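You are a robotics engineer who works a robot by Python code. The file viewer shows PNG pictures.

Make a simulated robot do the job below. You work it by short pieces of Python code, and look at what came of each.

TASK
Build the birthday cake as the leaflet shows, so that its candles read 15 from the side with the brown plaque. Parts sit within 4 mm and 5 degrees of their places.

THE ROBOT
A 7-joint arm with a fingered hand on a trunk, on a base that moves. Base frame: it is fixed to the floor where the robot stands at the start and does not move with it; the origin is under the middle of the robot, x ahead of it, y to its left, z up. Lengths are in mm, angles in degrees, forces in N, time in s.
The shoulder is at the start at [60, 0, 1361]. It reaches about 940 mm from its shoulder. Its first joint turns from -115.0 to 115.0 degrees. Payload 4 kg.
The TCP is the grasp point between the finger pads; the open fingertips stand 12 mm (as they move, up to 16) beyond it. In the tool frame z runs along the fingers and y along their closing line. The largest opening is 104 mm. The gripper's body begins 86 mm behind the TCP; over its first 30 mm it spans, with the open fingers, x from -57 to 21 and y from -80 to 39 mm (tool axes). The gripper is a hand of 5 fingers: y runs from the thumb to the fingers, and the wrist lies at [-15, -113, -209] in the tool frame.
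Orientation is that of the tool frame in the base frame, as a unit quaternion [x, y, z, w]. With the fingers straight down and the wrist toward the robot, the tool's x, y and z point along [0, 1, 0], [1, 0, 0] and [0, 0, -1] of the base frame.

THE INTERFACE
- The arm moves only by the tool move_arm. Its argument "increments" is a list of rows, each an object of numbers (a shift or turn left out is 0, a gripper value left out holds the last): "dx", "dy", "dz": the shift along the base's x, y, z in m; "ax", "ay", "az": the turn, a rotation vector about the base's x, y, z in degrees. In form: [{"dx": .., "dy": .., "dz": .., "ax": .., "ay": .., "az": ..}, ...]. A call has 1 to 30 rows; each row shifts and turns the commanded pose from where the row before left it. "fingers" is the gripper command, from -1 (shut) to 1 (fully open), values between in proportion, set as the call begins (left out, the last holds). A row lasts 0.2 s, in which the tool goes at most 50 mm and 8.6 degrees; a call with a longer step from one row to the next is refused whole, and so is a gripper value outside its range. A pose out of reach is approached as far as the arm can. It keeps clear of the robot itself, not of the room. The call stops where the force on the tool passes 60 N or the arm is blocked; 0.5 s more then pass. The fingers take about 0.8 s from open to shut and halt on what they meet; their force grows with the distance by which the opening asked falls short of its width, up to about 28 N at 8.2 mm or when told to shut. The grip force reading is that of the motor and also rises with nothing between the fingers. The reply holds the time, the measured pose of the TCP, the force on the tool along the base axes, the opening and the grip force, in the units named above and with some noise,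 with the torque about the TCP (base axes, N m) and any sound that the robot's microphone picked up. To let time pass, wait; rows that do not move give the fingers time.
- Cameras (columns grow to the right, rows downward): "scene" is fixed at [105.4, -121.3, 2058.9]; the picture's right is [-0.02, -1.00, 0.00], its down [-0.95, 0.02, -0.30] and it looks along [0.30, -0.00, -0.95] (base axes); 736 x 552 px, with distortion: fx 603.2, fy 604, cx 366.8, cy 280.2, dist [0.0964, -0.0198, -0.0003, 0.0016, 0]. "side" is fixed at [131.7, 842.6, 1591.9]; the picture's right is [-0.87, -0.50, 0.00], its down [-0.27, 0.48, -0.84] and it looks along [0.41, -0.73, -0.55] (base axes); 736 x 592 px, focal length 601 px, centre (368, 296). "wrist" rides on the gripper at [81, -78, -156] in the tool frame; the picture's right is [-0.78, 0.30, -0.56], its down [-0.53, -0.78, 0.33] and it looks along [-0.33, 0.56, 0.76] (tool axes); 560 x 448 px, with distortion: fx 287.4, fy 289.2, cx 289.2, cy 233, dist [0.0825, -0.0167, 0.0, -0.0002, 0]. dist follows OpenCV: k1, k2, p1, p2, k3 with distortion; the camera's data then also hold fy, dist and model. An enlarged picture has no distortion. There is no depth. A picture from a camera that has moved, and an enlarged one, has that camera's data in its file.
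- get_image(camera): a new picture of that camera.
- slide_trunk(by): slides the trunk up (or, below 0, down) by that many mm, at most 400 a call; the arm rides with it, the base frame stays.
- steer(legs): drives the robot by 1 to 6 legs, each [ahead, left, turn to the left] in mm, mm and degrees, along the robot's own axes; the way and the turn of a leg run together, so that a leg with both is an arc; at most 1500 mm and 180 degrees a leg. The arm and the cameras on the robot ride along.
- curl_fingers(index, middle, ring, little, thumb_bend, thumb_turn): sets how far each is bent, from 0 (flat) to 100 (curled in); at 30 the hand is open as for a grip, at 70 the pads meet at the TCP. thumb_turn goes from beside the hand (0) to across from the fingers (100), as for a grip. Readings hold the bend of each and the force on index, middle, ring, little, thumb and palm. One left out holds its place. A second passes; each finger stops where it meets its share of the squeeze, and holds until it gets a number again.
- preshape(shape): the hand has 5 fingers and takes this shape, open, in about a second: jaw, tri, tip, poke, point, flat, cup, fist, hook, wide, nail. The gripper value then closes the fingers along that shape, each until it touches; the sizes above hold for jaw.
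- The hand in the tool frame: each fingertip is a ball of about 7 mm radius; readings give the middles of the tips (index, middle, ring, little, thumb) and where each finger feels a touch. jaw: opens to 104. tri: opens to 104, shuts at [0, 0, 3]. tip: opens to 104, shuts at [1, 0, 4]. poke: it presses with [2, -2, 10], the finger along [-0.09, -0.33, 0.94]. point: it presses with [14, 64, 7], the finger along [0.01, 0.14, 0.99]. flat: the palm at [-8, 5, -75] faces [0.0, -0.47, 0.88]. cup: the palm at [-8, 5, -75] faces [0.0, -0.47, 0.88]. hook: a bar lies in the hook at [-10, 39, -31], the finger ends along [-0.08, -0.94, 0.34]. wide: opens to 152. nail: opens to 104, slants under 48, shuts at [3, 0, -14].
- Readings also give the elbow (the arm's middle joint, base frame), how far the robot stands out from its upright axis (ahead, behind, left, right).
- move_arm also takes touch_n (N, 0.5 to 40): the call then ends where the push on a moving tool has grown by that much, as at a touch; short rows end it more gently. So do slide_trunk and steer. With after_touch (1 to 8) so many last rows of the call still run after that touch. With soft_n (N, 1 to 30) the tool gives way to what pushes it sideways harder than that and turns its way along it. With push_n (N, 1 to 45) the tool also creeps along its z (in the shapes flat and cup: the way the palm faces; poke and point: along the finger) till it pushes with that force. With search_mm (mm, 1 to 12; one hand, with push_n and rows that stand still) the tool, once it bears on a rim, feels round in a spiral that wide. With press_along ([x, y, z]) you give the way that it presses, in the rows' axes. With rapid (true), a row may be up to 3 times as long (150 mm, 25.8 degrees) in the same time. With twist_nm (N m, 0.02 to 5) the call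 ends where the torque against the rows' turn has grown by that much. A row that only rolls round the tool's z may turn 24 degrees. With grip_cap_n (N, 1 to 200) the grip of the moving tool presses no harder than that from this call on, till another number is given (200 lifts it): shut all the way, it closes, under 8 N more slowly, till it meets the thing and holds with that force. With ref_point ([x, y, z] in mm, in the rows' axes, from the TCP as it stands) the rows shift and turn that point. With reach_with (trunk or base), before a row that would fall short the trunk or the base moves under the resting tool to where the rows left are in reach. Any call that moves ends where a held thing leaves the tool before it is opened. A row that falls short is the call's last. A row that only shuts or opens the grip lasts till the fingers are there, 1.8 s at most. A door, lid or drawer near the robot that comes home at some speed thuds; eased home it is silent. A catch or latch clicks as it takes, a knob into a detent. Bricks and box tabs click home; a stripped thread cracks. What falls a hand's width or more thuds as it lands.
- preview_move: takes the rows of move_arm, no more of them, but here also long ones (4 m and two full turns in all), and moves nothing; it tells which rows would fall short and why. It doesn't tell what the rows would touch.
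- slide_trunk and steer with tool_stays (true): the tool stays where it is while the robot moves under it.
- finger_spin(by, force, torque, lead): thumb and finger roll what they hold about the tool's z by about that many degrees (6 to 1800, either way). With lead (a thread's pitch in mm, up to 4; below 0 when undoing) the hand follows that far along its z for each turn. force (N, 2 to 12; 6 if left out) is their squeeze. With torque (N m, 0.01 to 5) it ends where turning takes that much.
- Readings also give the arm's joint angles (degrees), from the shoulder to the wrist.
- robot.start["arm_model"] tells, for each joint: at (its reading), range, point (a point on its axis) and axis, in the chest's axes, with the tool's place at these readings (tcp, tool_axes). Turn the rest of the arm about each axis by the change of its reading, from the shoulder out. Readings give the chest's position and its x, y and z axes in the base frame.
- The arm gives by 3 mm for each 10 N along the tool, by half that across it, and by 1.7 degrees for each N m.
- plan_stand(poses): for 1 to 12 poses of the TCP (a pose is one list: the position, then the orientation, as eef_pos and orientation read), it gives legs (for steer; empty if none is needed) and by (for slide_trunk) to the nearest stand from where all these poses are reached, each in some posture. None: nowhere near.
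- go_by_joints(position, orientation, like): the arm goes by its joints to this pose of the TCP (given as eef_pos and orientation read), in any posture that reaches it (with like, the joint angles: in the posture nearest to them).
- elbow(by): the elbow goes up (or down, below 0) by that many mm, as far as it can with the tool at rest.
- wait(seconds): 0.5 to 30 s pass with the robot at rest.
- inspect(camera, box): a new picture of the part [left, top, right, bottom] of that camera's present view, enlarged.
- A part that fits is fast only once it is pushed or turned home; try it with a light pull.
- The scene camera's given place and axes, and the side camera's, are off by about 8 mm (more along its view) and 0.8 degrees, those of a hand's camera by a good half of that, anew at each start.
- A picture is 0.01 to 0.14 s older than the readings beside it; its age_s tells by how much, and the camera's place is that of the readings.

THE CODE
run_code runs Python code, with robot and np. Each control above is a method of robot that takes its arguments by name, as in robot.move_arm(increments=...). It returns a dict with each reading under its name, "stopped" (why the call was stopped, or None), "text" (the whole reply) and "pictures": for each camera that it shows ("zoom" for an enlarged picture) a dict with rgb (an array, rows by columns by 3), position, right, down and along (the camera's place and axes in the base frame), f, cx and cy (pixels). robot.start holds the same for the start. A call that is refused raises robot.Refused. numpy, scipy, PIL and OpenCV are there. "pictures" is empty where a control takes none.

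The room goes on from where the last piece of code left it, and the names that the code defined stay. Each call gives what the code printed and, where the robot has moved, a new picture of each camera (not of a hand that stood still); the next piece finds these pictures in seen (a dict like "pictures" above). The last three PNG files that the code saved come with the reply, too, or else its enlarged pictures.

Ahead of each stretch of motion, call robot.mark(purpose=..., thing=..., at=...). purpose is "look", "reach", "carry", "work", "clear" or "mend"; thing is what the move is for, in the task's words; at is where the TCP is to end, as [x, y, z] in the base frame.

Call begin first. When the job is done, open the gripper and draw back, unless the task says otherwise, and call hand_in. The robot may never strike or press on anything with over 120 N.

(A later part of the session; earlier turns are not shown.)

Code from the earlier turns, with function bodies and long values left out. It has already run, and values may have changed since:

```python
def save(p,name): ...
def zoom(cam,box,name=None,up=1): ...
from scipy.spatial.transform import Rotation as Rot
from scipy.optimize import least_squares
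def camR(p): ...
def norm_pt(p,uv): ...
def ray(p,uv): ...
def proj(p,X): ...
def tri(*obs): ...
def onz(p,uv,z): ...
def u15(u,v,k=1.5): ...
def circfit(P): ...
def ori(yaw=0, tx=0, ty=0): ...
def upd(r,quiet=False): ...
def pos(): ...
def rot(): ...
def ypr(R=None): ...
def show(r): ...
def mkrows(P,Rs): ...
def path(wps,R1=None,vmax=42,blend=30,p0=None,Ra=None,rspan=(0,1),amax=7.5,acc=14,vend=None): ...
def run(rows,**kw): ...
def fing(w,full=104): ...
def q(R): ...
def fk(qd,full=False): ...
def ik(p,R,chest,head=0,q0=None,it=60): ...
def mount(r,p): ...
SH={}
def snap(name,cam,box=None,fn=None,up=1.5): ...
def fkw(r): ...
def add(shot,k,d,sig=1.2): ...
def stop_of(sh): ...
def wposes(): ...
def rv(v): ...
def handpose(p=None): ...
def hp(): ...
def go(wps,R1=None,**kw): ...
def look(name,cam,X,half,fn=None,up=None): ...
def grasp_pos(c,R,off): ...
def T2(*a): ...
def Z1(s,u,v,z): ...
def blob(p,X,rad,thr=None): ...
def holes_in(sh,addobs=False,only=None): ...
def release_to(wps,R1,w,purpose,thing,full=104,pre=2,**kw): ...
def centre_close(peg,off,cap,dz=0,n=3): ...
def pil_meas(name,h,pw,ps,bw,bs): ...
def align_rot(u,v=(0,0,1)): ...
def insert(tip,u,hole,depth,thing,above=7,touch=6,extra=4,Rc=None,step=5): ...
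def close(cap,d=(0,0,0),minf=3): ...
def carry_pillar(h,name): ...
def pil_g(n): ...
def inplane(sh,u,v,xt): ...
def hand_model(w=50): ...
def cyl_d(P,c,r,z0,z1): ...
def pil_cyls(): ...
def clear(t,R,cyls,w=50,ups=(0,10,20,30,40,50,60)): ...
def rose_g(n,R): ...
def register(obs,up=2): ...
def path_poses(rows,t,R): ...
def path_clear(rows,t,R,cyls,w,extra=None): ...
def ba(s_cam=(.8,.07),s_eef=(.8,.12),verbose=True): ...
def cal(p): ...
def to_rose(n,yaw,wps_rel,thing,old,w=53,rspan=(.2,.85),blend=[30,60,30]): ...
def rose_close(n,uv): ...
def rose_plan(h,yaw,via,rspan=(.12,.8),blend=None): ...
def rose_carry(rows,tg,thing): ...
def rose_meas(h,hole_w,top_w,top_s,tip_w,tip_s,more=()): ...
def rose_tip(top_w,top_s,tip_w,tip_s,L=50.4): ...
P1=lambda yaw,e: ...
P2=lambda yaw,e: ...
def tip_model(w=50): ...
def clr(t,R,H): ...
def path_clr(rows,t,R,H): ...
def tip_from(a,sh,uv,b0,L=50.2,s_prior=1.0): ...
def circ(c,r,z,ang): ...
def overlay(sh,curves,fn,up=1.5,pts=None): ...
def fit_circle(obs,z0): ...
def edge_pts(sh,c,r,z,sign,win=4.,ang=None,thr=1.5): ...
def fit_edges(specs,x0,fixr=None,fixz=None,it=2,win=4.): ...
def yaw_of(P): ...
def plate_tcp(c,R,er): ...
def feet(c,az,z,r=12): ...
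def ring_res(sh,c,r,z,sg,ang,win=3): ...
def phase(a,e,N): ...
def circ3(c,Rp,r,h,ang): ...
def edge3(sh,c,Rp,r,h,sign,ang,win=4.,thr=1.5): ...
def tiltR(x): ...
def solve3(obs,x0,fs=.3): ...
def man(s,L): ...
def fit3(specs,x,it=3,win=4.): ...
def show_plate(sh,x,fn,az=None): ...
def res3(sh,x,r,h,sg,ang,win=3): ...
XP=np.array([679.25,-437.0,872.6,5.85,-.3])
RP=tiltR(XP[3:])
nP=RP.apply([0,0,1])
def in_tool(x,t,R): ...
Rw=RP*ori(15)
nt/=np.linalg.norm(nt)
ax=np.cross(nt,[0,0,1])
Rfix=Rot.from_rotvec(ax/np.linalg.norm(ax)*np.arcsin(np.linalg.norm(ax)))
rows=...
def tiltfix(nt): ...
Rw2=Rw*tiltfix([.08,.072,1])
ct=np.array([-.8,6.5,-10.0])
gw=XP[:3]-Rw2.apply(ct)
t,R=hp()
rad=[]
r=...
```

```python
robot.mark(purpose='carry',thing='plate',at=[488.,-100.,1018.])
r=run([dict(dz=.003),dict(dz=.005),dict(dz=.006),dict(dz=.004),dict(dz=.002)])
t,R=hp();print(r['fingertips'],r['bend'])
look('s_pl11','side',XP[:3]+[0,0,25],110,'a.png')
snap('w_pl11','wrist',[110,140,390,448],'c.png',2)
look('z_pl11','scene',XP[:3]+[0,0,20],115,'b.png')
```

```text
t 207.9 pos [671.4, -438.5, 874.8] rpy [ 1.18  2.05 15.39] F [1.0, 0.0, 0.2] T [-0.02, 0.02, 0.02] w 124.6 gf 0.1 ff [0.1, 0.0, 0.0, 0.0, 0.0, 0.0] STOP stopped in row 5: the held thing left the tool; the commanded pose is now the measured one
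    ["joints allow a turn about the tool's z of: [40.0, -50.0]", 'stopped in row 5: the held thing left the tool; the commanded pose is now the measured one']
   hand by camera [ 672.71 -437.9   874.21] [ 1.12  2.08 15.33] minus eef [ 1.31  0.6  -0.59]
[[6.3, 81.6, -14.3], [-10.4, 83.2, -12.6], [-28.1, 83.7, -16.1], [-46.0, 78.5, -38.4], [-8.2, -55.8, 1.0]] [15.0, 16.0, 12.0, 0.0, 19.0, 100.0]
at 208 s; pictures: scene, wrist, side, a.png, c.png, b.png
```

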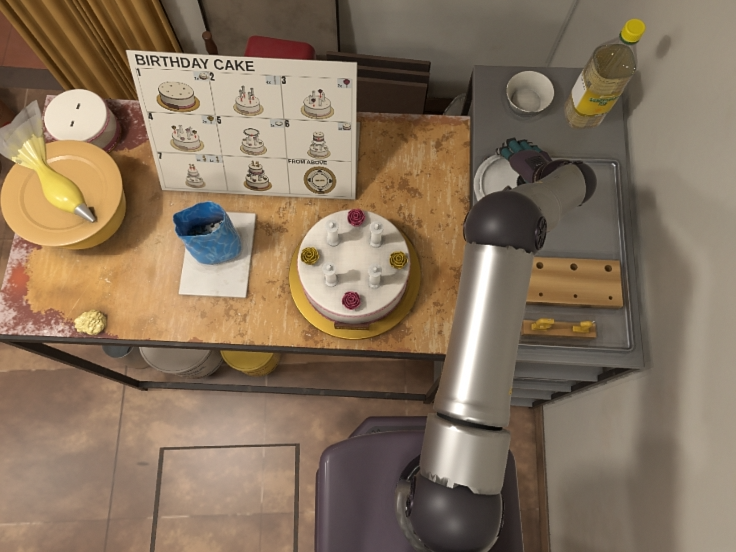

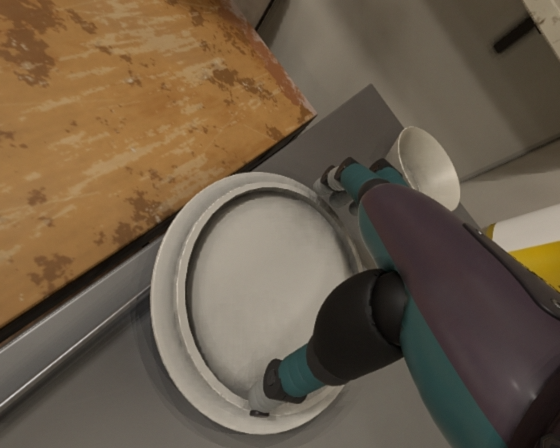

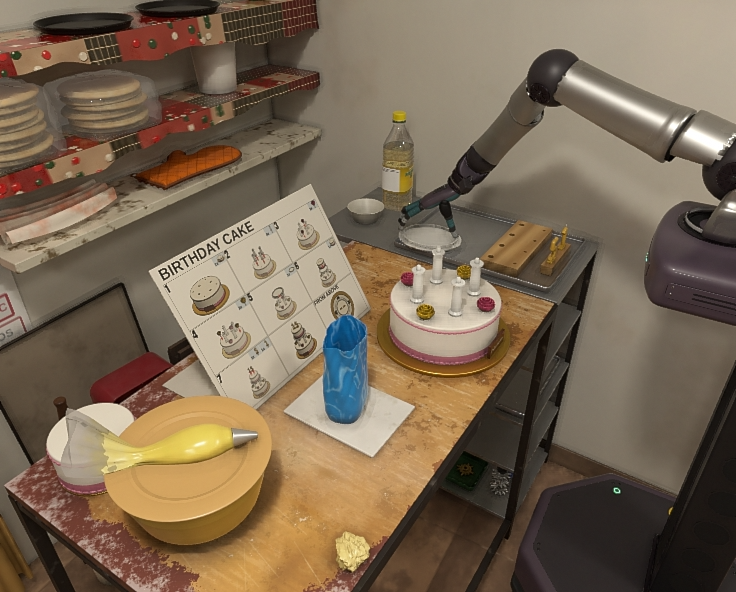

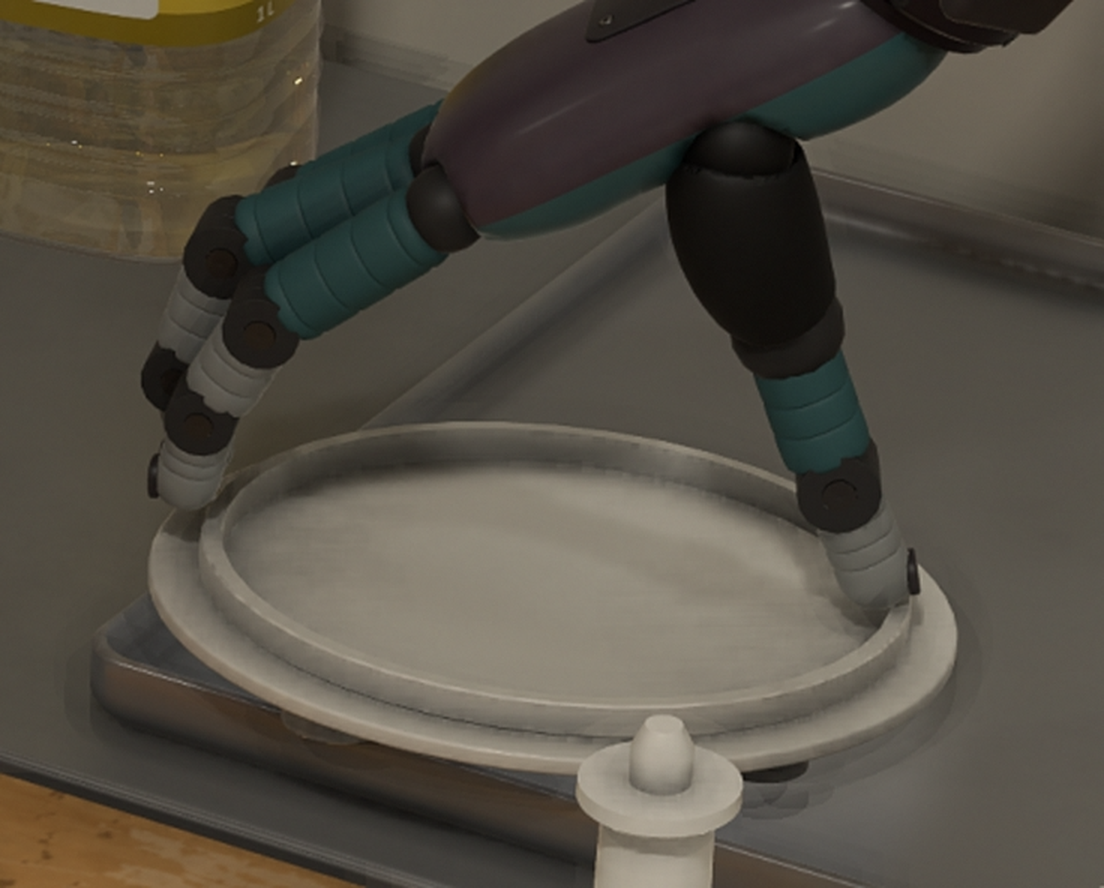

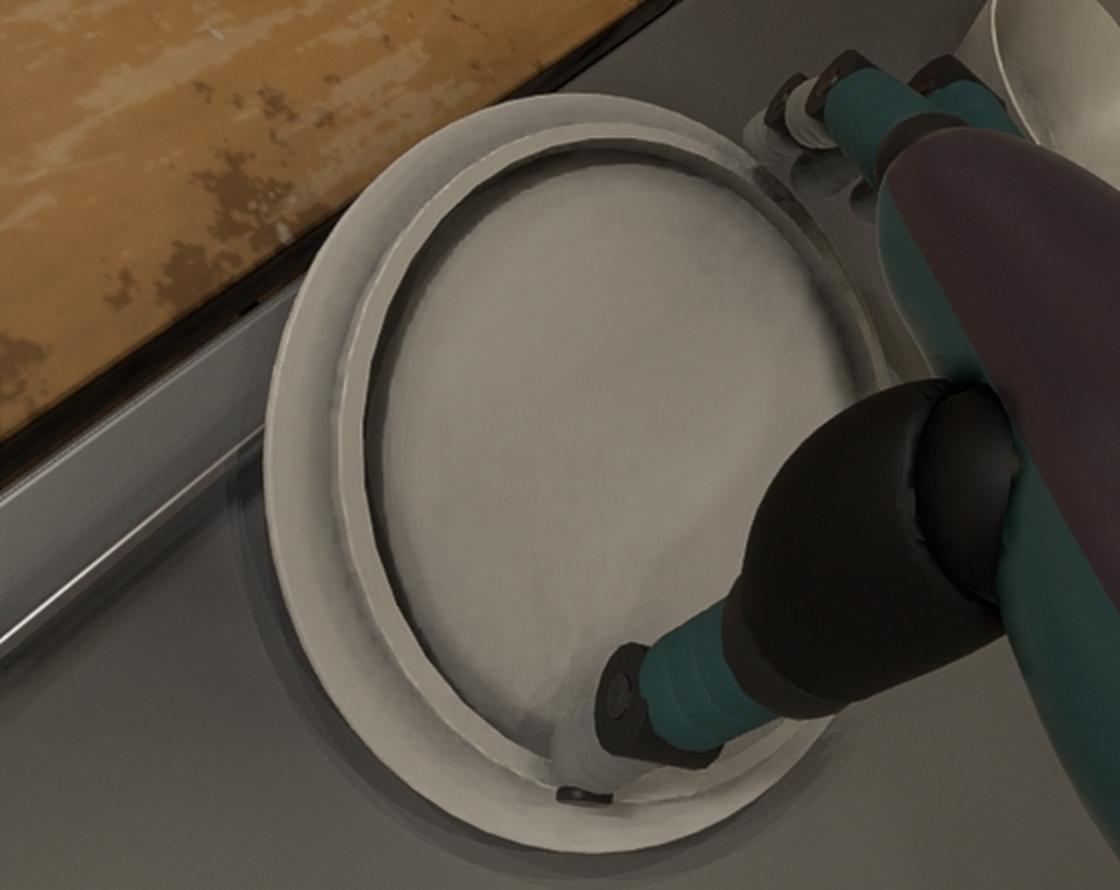

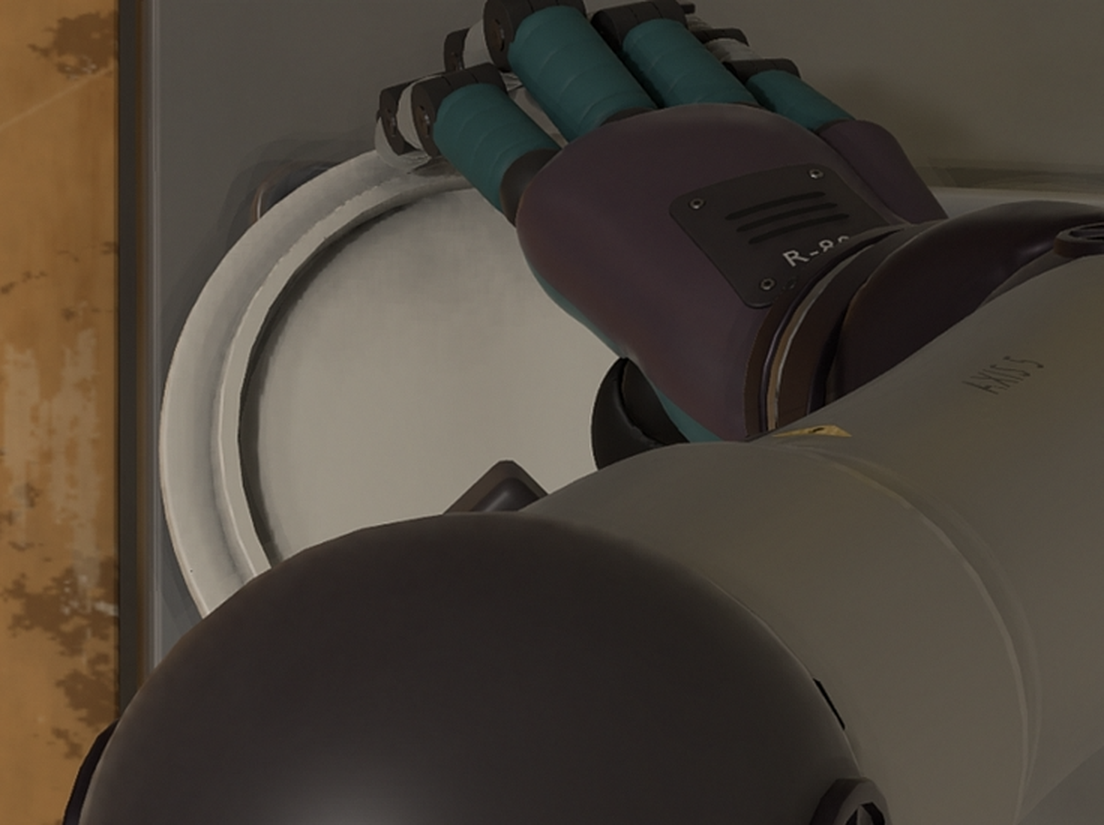

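```python
def fit3p(specs,x,it=3,win=4.,prior=None,sig=(5,5,1,.5,.5)):
    x=np.array(x,float);prior=x.copy() if prior is None else np.array(prior)
    for k in range(it):
        O=[];D=[];RR=[];HH=[]
        for s,r_,h,sg,a0,a1 in specs:
            p=cal(SH[s])
            for q_ in edge3(s,x[:3],tiltR(x[3:]),r_,h,sg,np.arange(a0,a1,2.),win if k==0 else 2.5):
                o,d=ray(p,q_);O.append(o);D.append(d);RR.append(r_);HH.append(h)
        O,D,RR,HH=map(np.array,(O,D,RR,HH))
        def f(x):
            Ri=tiltR(x[3:]).inv();o=Ri.apply(O-x[:3]);d=Ri.apply(D)
            P=o+d*((HH-o[:,2])/d[:,2])[:,None];rr=np.linalg.norm(P[:,:2],axis=1);u=P[:,:2]/rr[:,None]
            return np.r_[(rr-RR)/np.sqrt(1+((u*d[:,:2]).sum(1)/d[:,2])**2),np.repeat((x-prior)/np.array(sig)*.3,10)]
        s=least_squares(f,x,loss='soft_l1',f_scale=.3);x=s.x
    print(x,len(O),np.median(np.abs(s.fun[:-50])).round(2));return x
XP=fit3p([('z_pl11',68,0,-1,30,120),('z_pl11',82,-6.3,1,50,120),('s_pl11',68,0,-1,240,360),('s_pl11',72,0,1,265,335),('s_pl11',82,-10.3,1,60,125),('s_pl11',82,-10.3,1,160,190)],XP,win=7)
RP=tiltR(XP[3:]);nP=RP.apply([0,0,1])
for k,fn in (('z_pl11','a.png'),('s_pl11','b.png'),('w_pl11','c.png')): show_plate(k,XP,fn,157.3)
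```

```text
[ 679.21 -436.13  874.94    5.63   -0.76] 162 0.1
at 208 s; pictures: a.png, b.png, c.png
```

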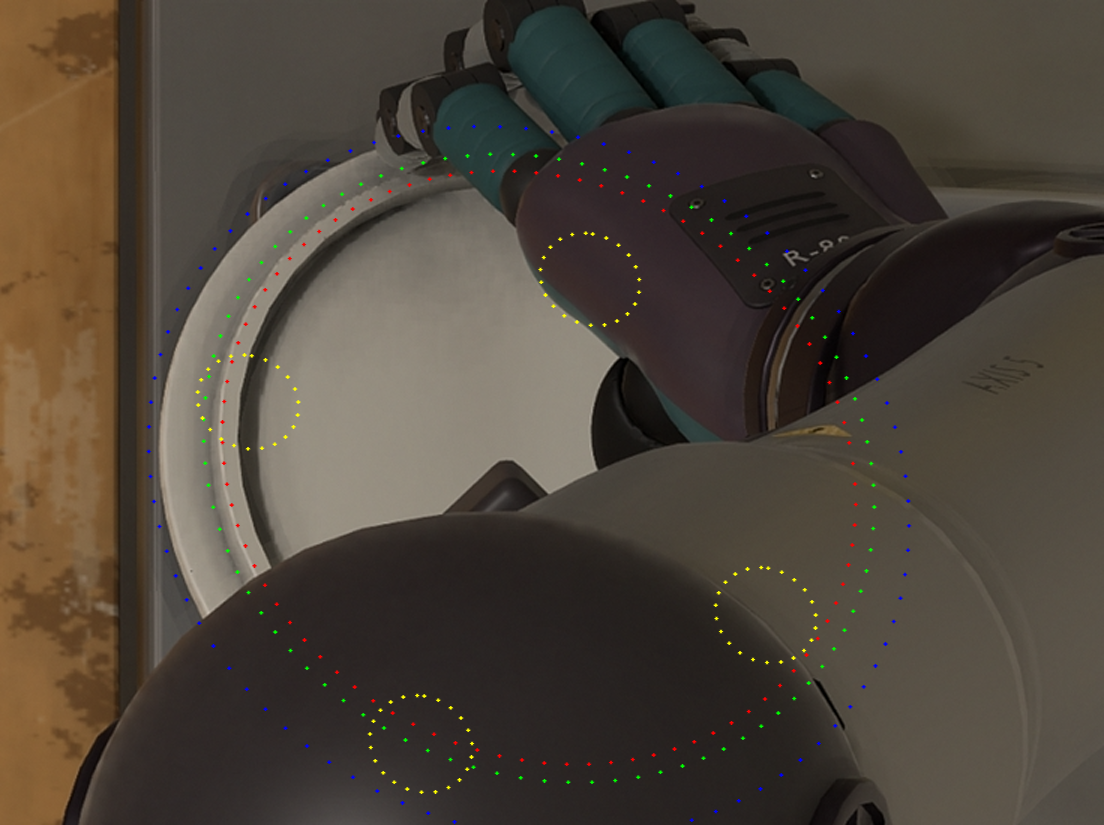

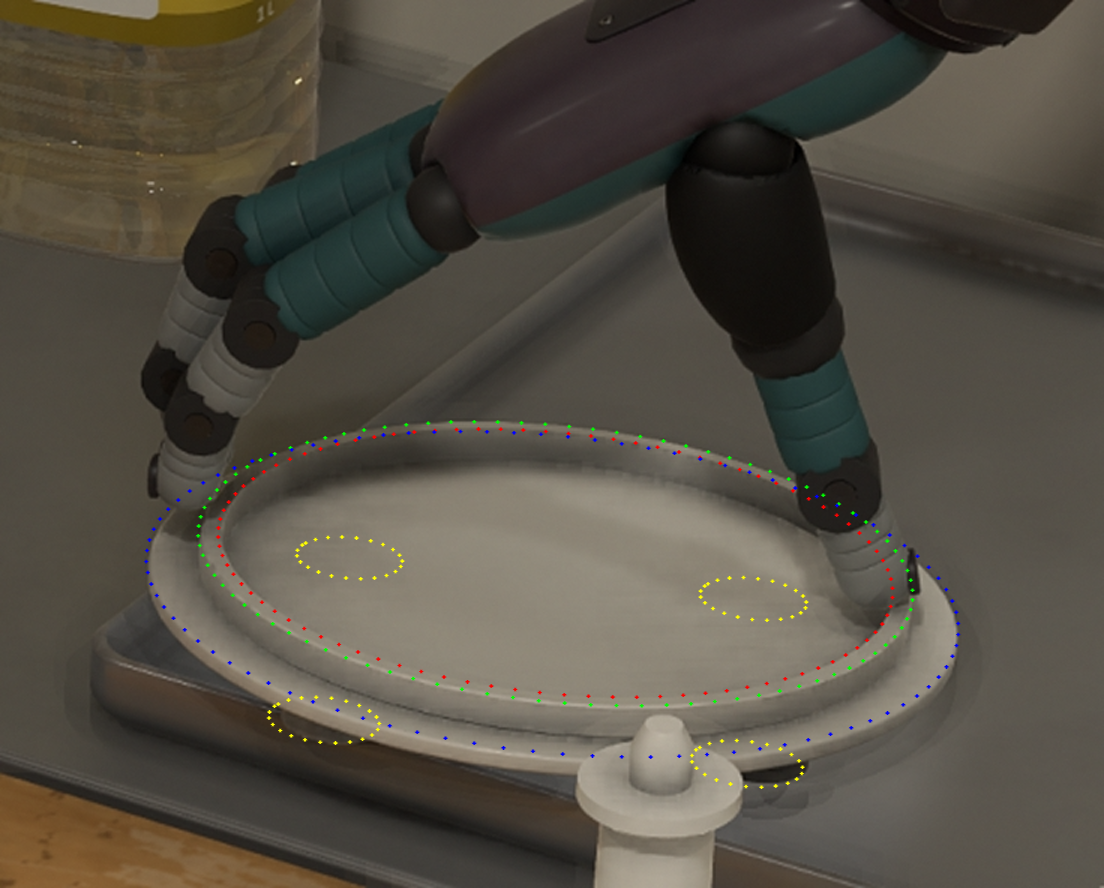

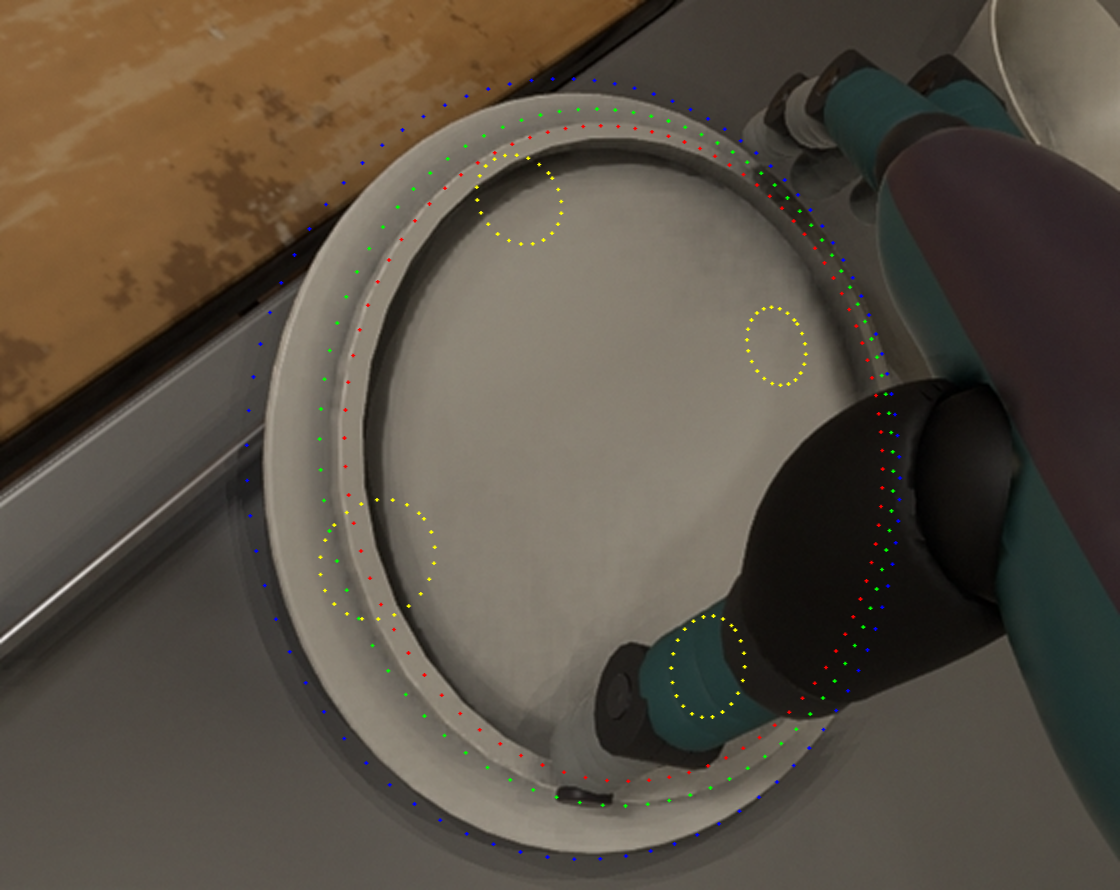

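```python
XP=fit3p([('z_pl11',68,0,-1,30,120),('z_pl11',82,-6.3,1,50,120),('s_pl11',68,0,-1,240,360),('s_pl11',72,0,1,265,335),('s_pl11',82,-10.3,1,60,125),('s_pl11',82,-10.3,1,160,190)],[679.2,-439.6,872.6,5.85,-.3],win=5)
XW=fit3p([('w_pl11',68,0,-1,0,150),('w_pl11',82,-6.3,1,40,200)],XP,win=6,sig=(5,5,.5,.3,.3))
RP=tiltR(XP[3:]);nP=RP.apply([0,0,1])
for k,fn in (('z_pl11','a.png'),('s_pl11','b.png'),('w_pl11','c.png')): show_plate(k,XP,fn,157.3)
```

```text
[ 680.36 -439.88  872.84    5.52   -0.85] 191 0.13
[ 680.49 -439.61  872.7     5.51   -0.74] 146 0.23
at 208 s; pictures: a.png, b.png, c.png
```

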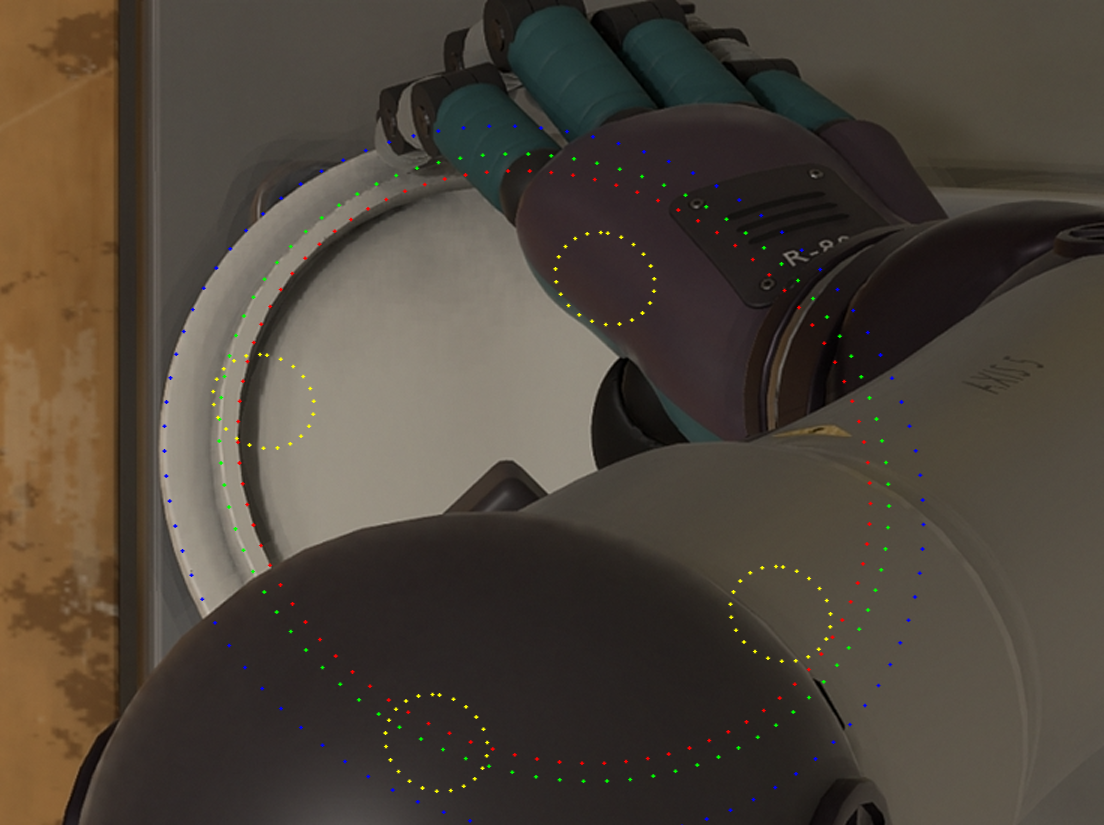

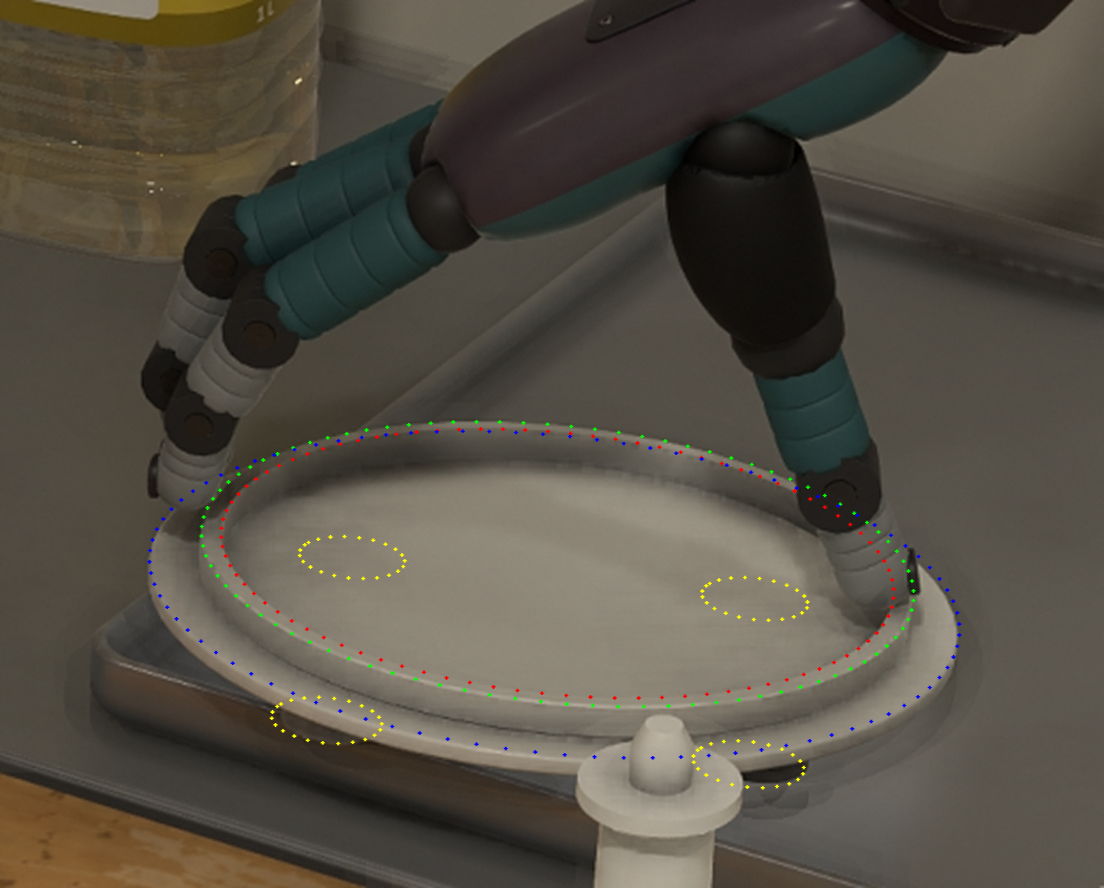

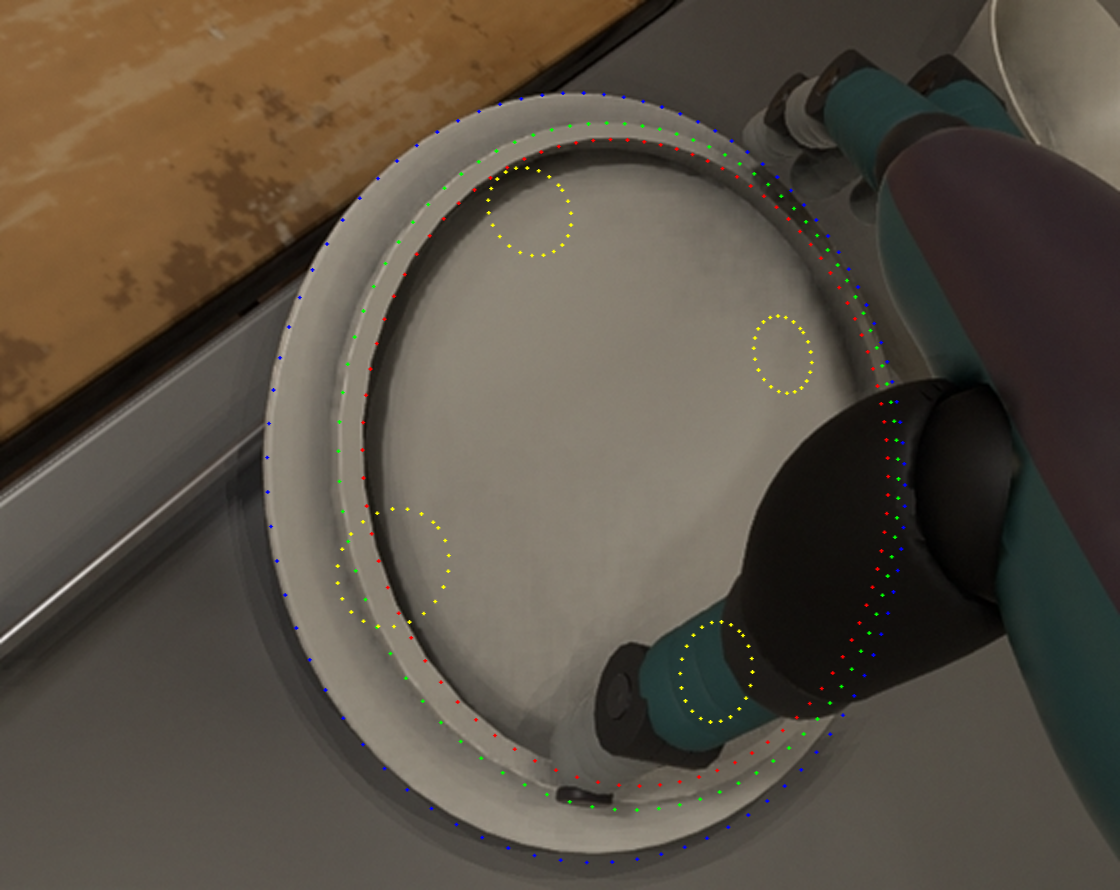

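```python
XP=(XP+XW)/2;RP=tiltR(XP[3:]);nP=RP.apply([0,0,1])
Rw=RP*ori(15);Rw3=Rw*tiltfix([.05,-.005,1]);ct=np.array([-4.5,2.5,0.0])
gw=XP[:3]-Rw3.apply(ct)
robot.mark(purpose='mend',thing='plate',at=list(map(float,gw)))
t,R=handpose();print(gw+nP*8-t)
g1=gw+nP*8
r=run(mkrows(np.array([t,t+(g1-t)*[.4,.4,.7],g1]),[Rot.from_rotvec((Rw3*R.inv()).as_rotvec()*b)*R for b in (0,.5,1)]))
r=upd(robot.curl_fingers(index=28.5,middle=29));print(r['fingertips'],r['bend'])
def tips_on_plate(r,t,R,XP):
    for f in r['fingertips']:
        X=tiltR(XP[3:]).inv().apply(t+R.apply(f)-XP[:3]);print('  r',np.hypot(*X[:2]).round(1),'h',X[2].round(1),'az',np.degrees(np.arctan2(X[1],X[0])).round(1))
t,R=hp();tips_on_plate(r,t,R,XP)
look('s_pl12','side',XP[:3]+[0,0,10],110,'a.png')
show_plate('s_pl12',XP,'a.png')
snap('w_pl12','wrist',[110,160,390,448],'c.png',2)
show_plate('w_pl12',XP,'c.png')
```

```text
[4.03 1.09 6.59]
t 208.9 pos [674.3, -437.1, 881.4] rpy [ 2.17 -2.24 14.59] F [-0.1, -0.8, 0.2] T [0.0, -0.01, -0.02] w 124.6 gf 0.0 ff [0.0, 0.0, 0.1, 0.0, 0.1, 0.0] STOP None
    ["joints allow a turn about the tool's z of: [140.0, -60.0]"]
t 210.3 pos [674.5, -437.0, 881.4] rpy [ 2.32 -2.26 14.75] F [0.5, -0.7, -0.9] T [-0.02, 0.01, 0.01] w 119.7 gf 0.0 ff [0.1, 0.1, 0.0, 0.0, 0.1, 0.0] STOP None
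    ['mean force: [0.06, -0.09, 0.03]']
[[8.1, 77.8, -8.2], [-11.7, 78.9, -5.5], [-28.1, 83.7, -16.1], [-46.0, 78.5, -38.4], [-8.2, -55.8, 1.0]] [18.0, 18.0, 12.0, 0.0, 33.0, 100.0]
   hand by camera [ 676.68 -437.87  881.6 ] [ 2.37 -2.38 14.74] minus eef [ 2.18 -0.87  0.2 ]
  r 75.9 h 16.7 az 24.0
  r 76.5 h 15.0 az 9.0
  r 84.2 h 26.4 az -1.5
  r 85.7 h 49.5 az -13.4
  r 58.8 h 7.9 az -160.6
at 210 s; pictures: scene, wrist, side, a.png, c.png
```

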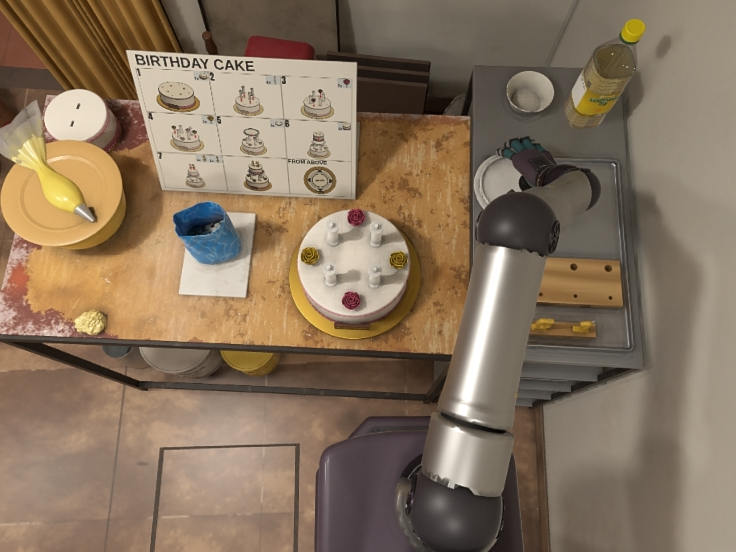

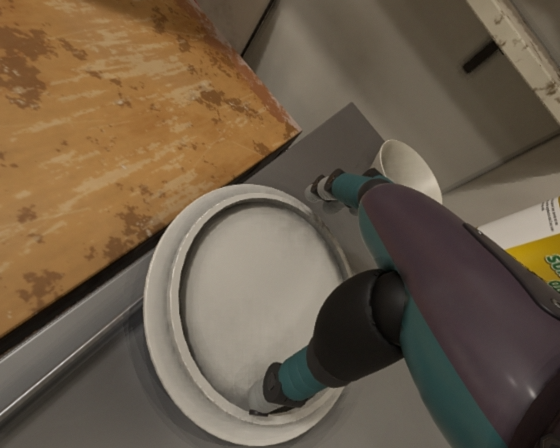

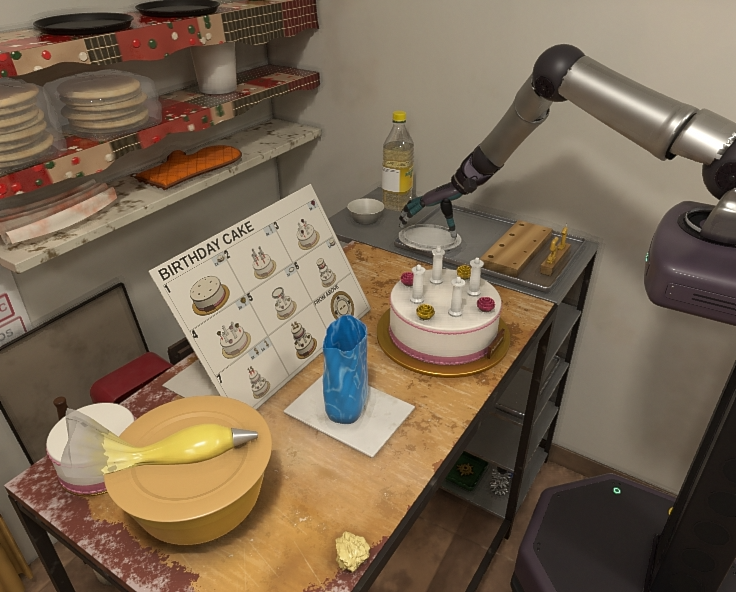

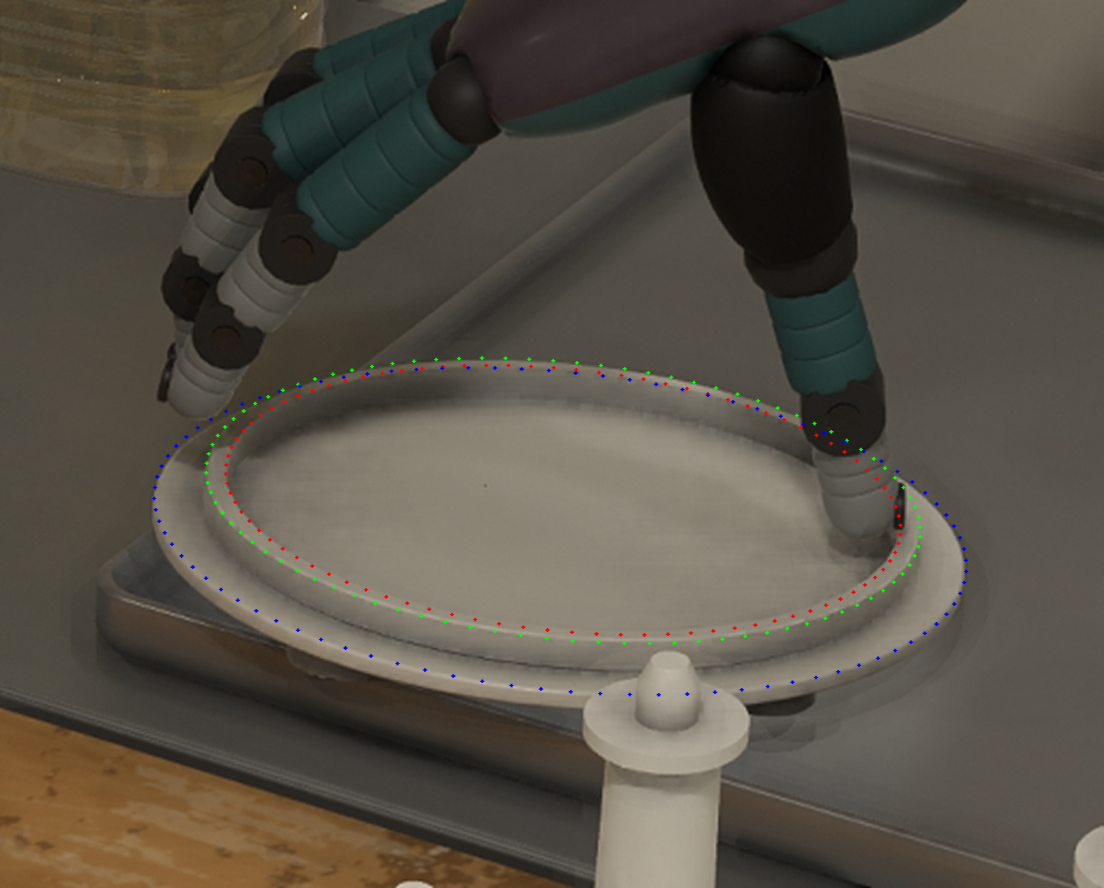

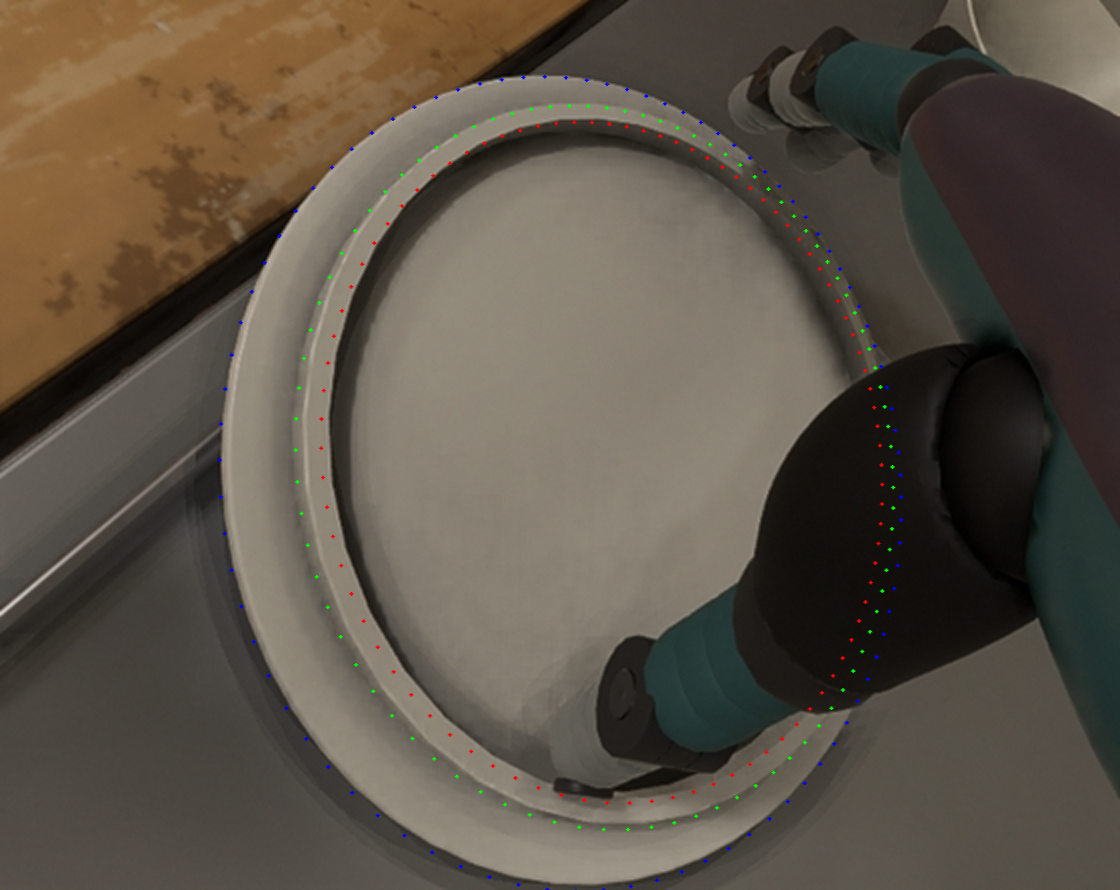

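```python
r=run([{}]*3,grip_cap_n=14);print(r['fingertips'],r['bend'])
t,R=hp();tips_on_plate(r,t,R,XP)
look('s_pl12','side',XP[:3]+[0,0,10],110,'a.png')
show_plate('s_pl12',XP,'a.png')
```

```text
t 211.6 pos [674.5, -436.9, 881.4] rpy [ 2.32 -2.26 14.75] F [0.1, -0.4, -1.0] T [0.0, 0.02, -0.03] w 107.2 gf 0.0 ff [0.0, 0.0, 0.0, 0.0, 0.0, 0.0] STOP None
    ['mean force: [0.23, -0.14, 0.22]', "joints allow a turn about the tool's z of: [140.0, -60.0]"]
[[6.8, 65.4, -0.6], [-11.3, 62.9, 4.3], [-28.1, 83.7, -16.1], [-46.0, 78.5, -38.4], [-8.2, -55.8, 1.0]] [26.0, 28.0, 12.0, 0.0, 33.0, 100.0]
   hand by camera [ 676.68 -437.87  881.5 ] [ 2.37 -2.38 14.74] minus eef [ 2.18 -0.97  0.1 ]
  r 63.4 h 9.1 az 24.3
  r 60.6 h 5.0 az 7.3
  r 84.2 h 26.3 az -1.5
  r 85.7 h 49.4 az -13.4
  r 58.8 h 7.8 az -160.6
at 212 s; pictures: scene, wrist, side, a.png
```

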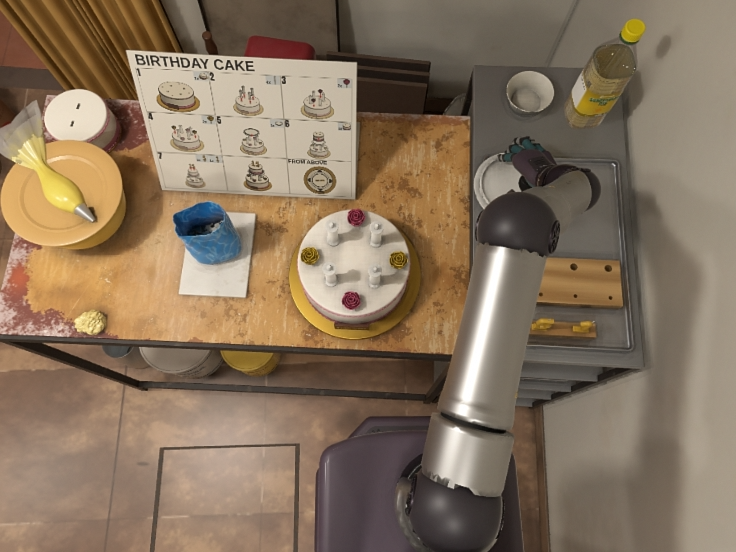

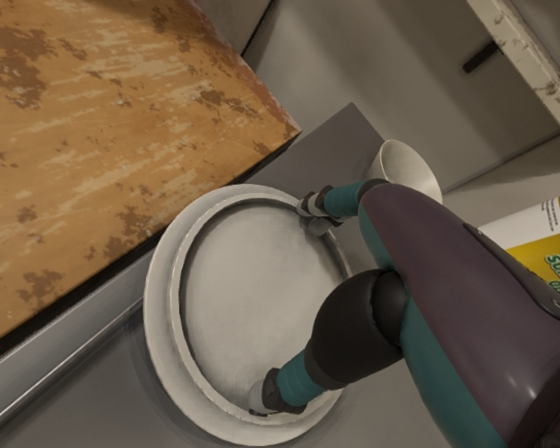

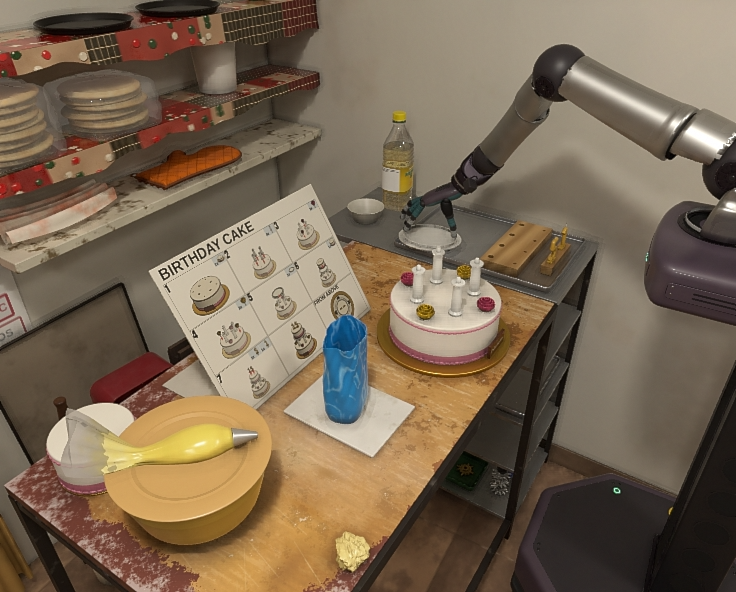

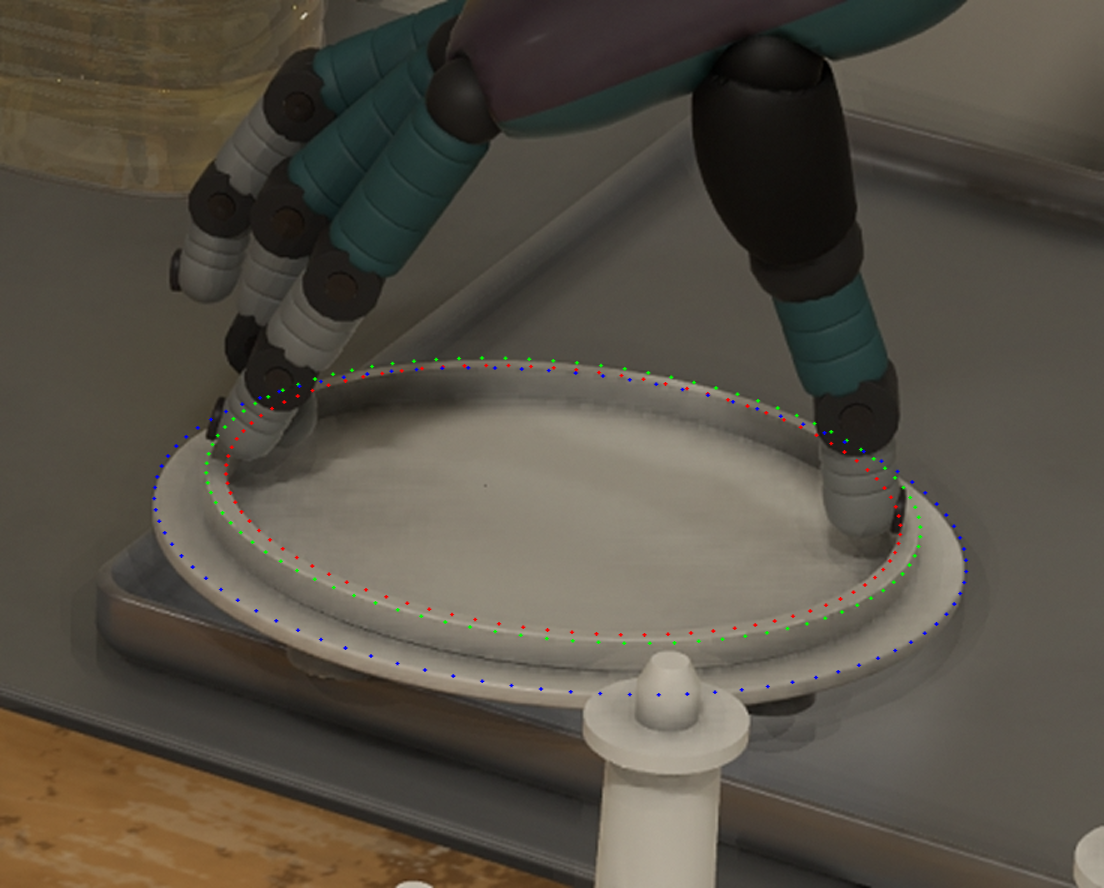

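```python
d=-nP*8.6
rows=[{}]+[dict(dx=d[0]/4000,dy=d[1]/4000,dz=d[2]/4000)]*4
r=run(rows,touch_n=4);print(r['fingertips'],r['bend'])
t,R=hp();tips_on_plate(r,t,R,XP)
look('s_pl13','side',XP[:3]+[0,0,10],110,'a.png')
show_plate('s_pl13',XP,'a.png')
snap('w_pl13','wrist',[110,160,390,448],'c.png',2)
show_plate('w_pl13',XP,'c.png')
```

```text
t 213.7 pos [675.5, -437.7, 874.7] rpy [ 2.32 -2.26 14.75] F [0.0, -0.2, 1.4] T [-0.03, 0.01, -0.05] w 97.5 gf 1.3 ff [0.0, 0.7, 0.1, 0.0, 0.6, 0.0] STOP stopped in row 5: the force on the tool changed by as much as was asked; the commanded pose now lies on the row's line, as far along as the tool got
    ['touch: [-, [-7.3, 64.9, 11.0], -, -, [-13.2, -49.5, 9.8]]', "joints allow a turn about the tool's z of: [140.0, -60.0]", "stopped in row 5: the force on the tool changed by as much as was asked; the commanded pose now lies on the row's line, as far along as the tool got"]
[[5.7, 62.5, 1.3], [-11.1, 61.4, 3.9], [-28.1, 83.7, -16.1], [-46.0, 78.5, -38.4], [-13.8, -48.1, 2.6]] [28.0, 28.0, 12.0, 0.0, 33.0, 100.0]
   hand by camera [ 674.43 -435.59  874.53] [ 2.37 -2.47 14.64] minus eef [-1.07  2.11 -0.17]
  r 58.9 h 0.2 az 25.8
  r 57.0 h -1.6 az 9.1
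  r 81.8 h 19.3 az -0.5
  r 83.0 h 42.4 az -12.8
  r 53.4 h -0.7 az -156.4
at 214 s; pictures: scene, wrist, side, a.png, c.png
```

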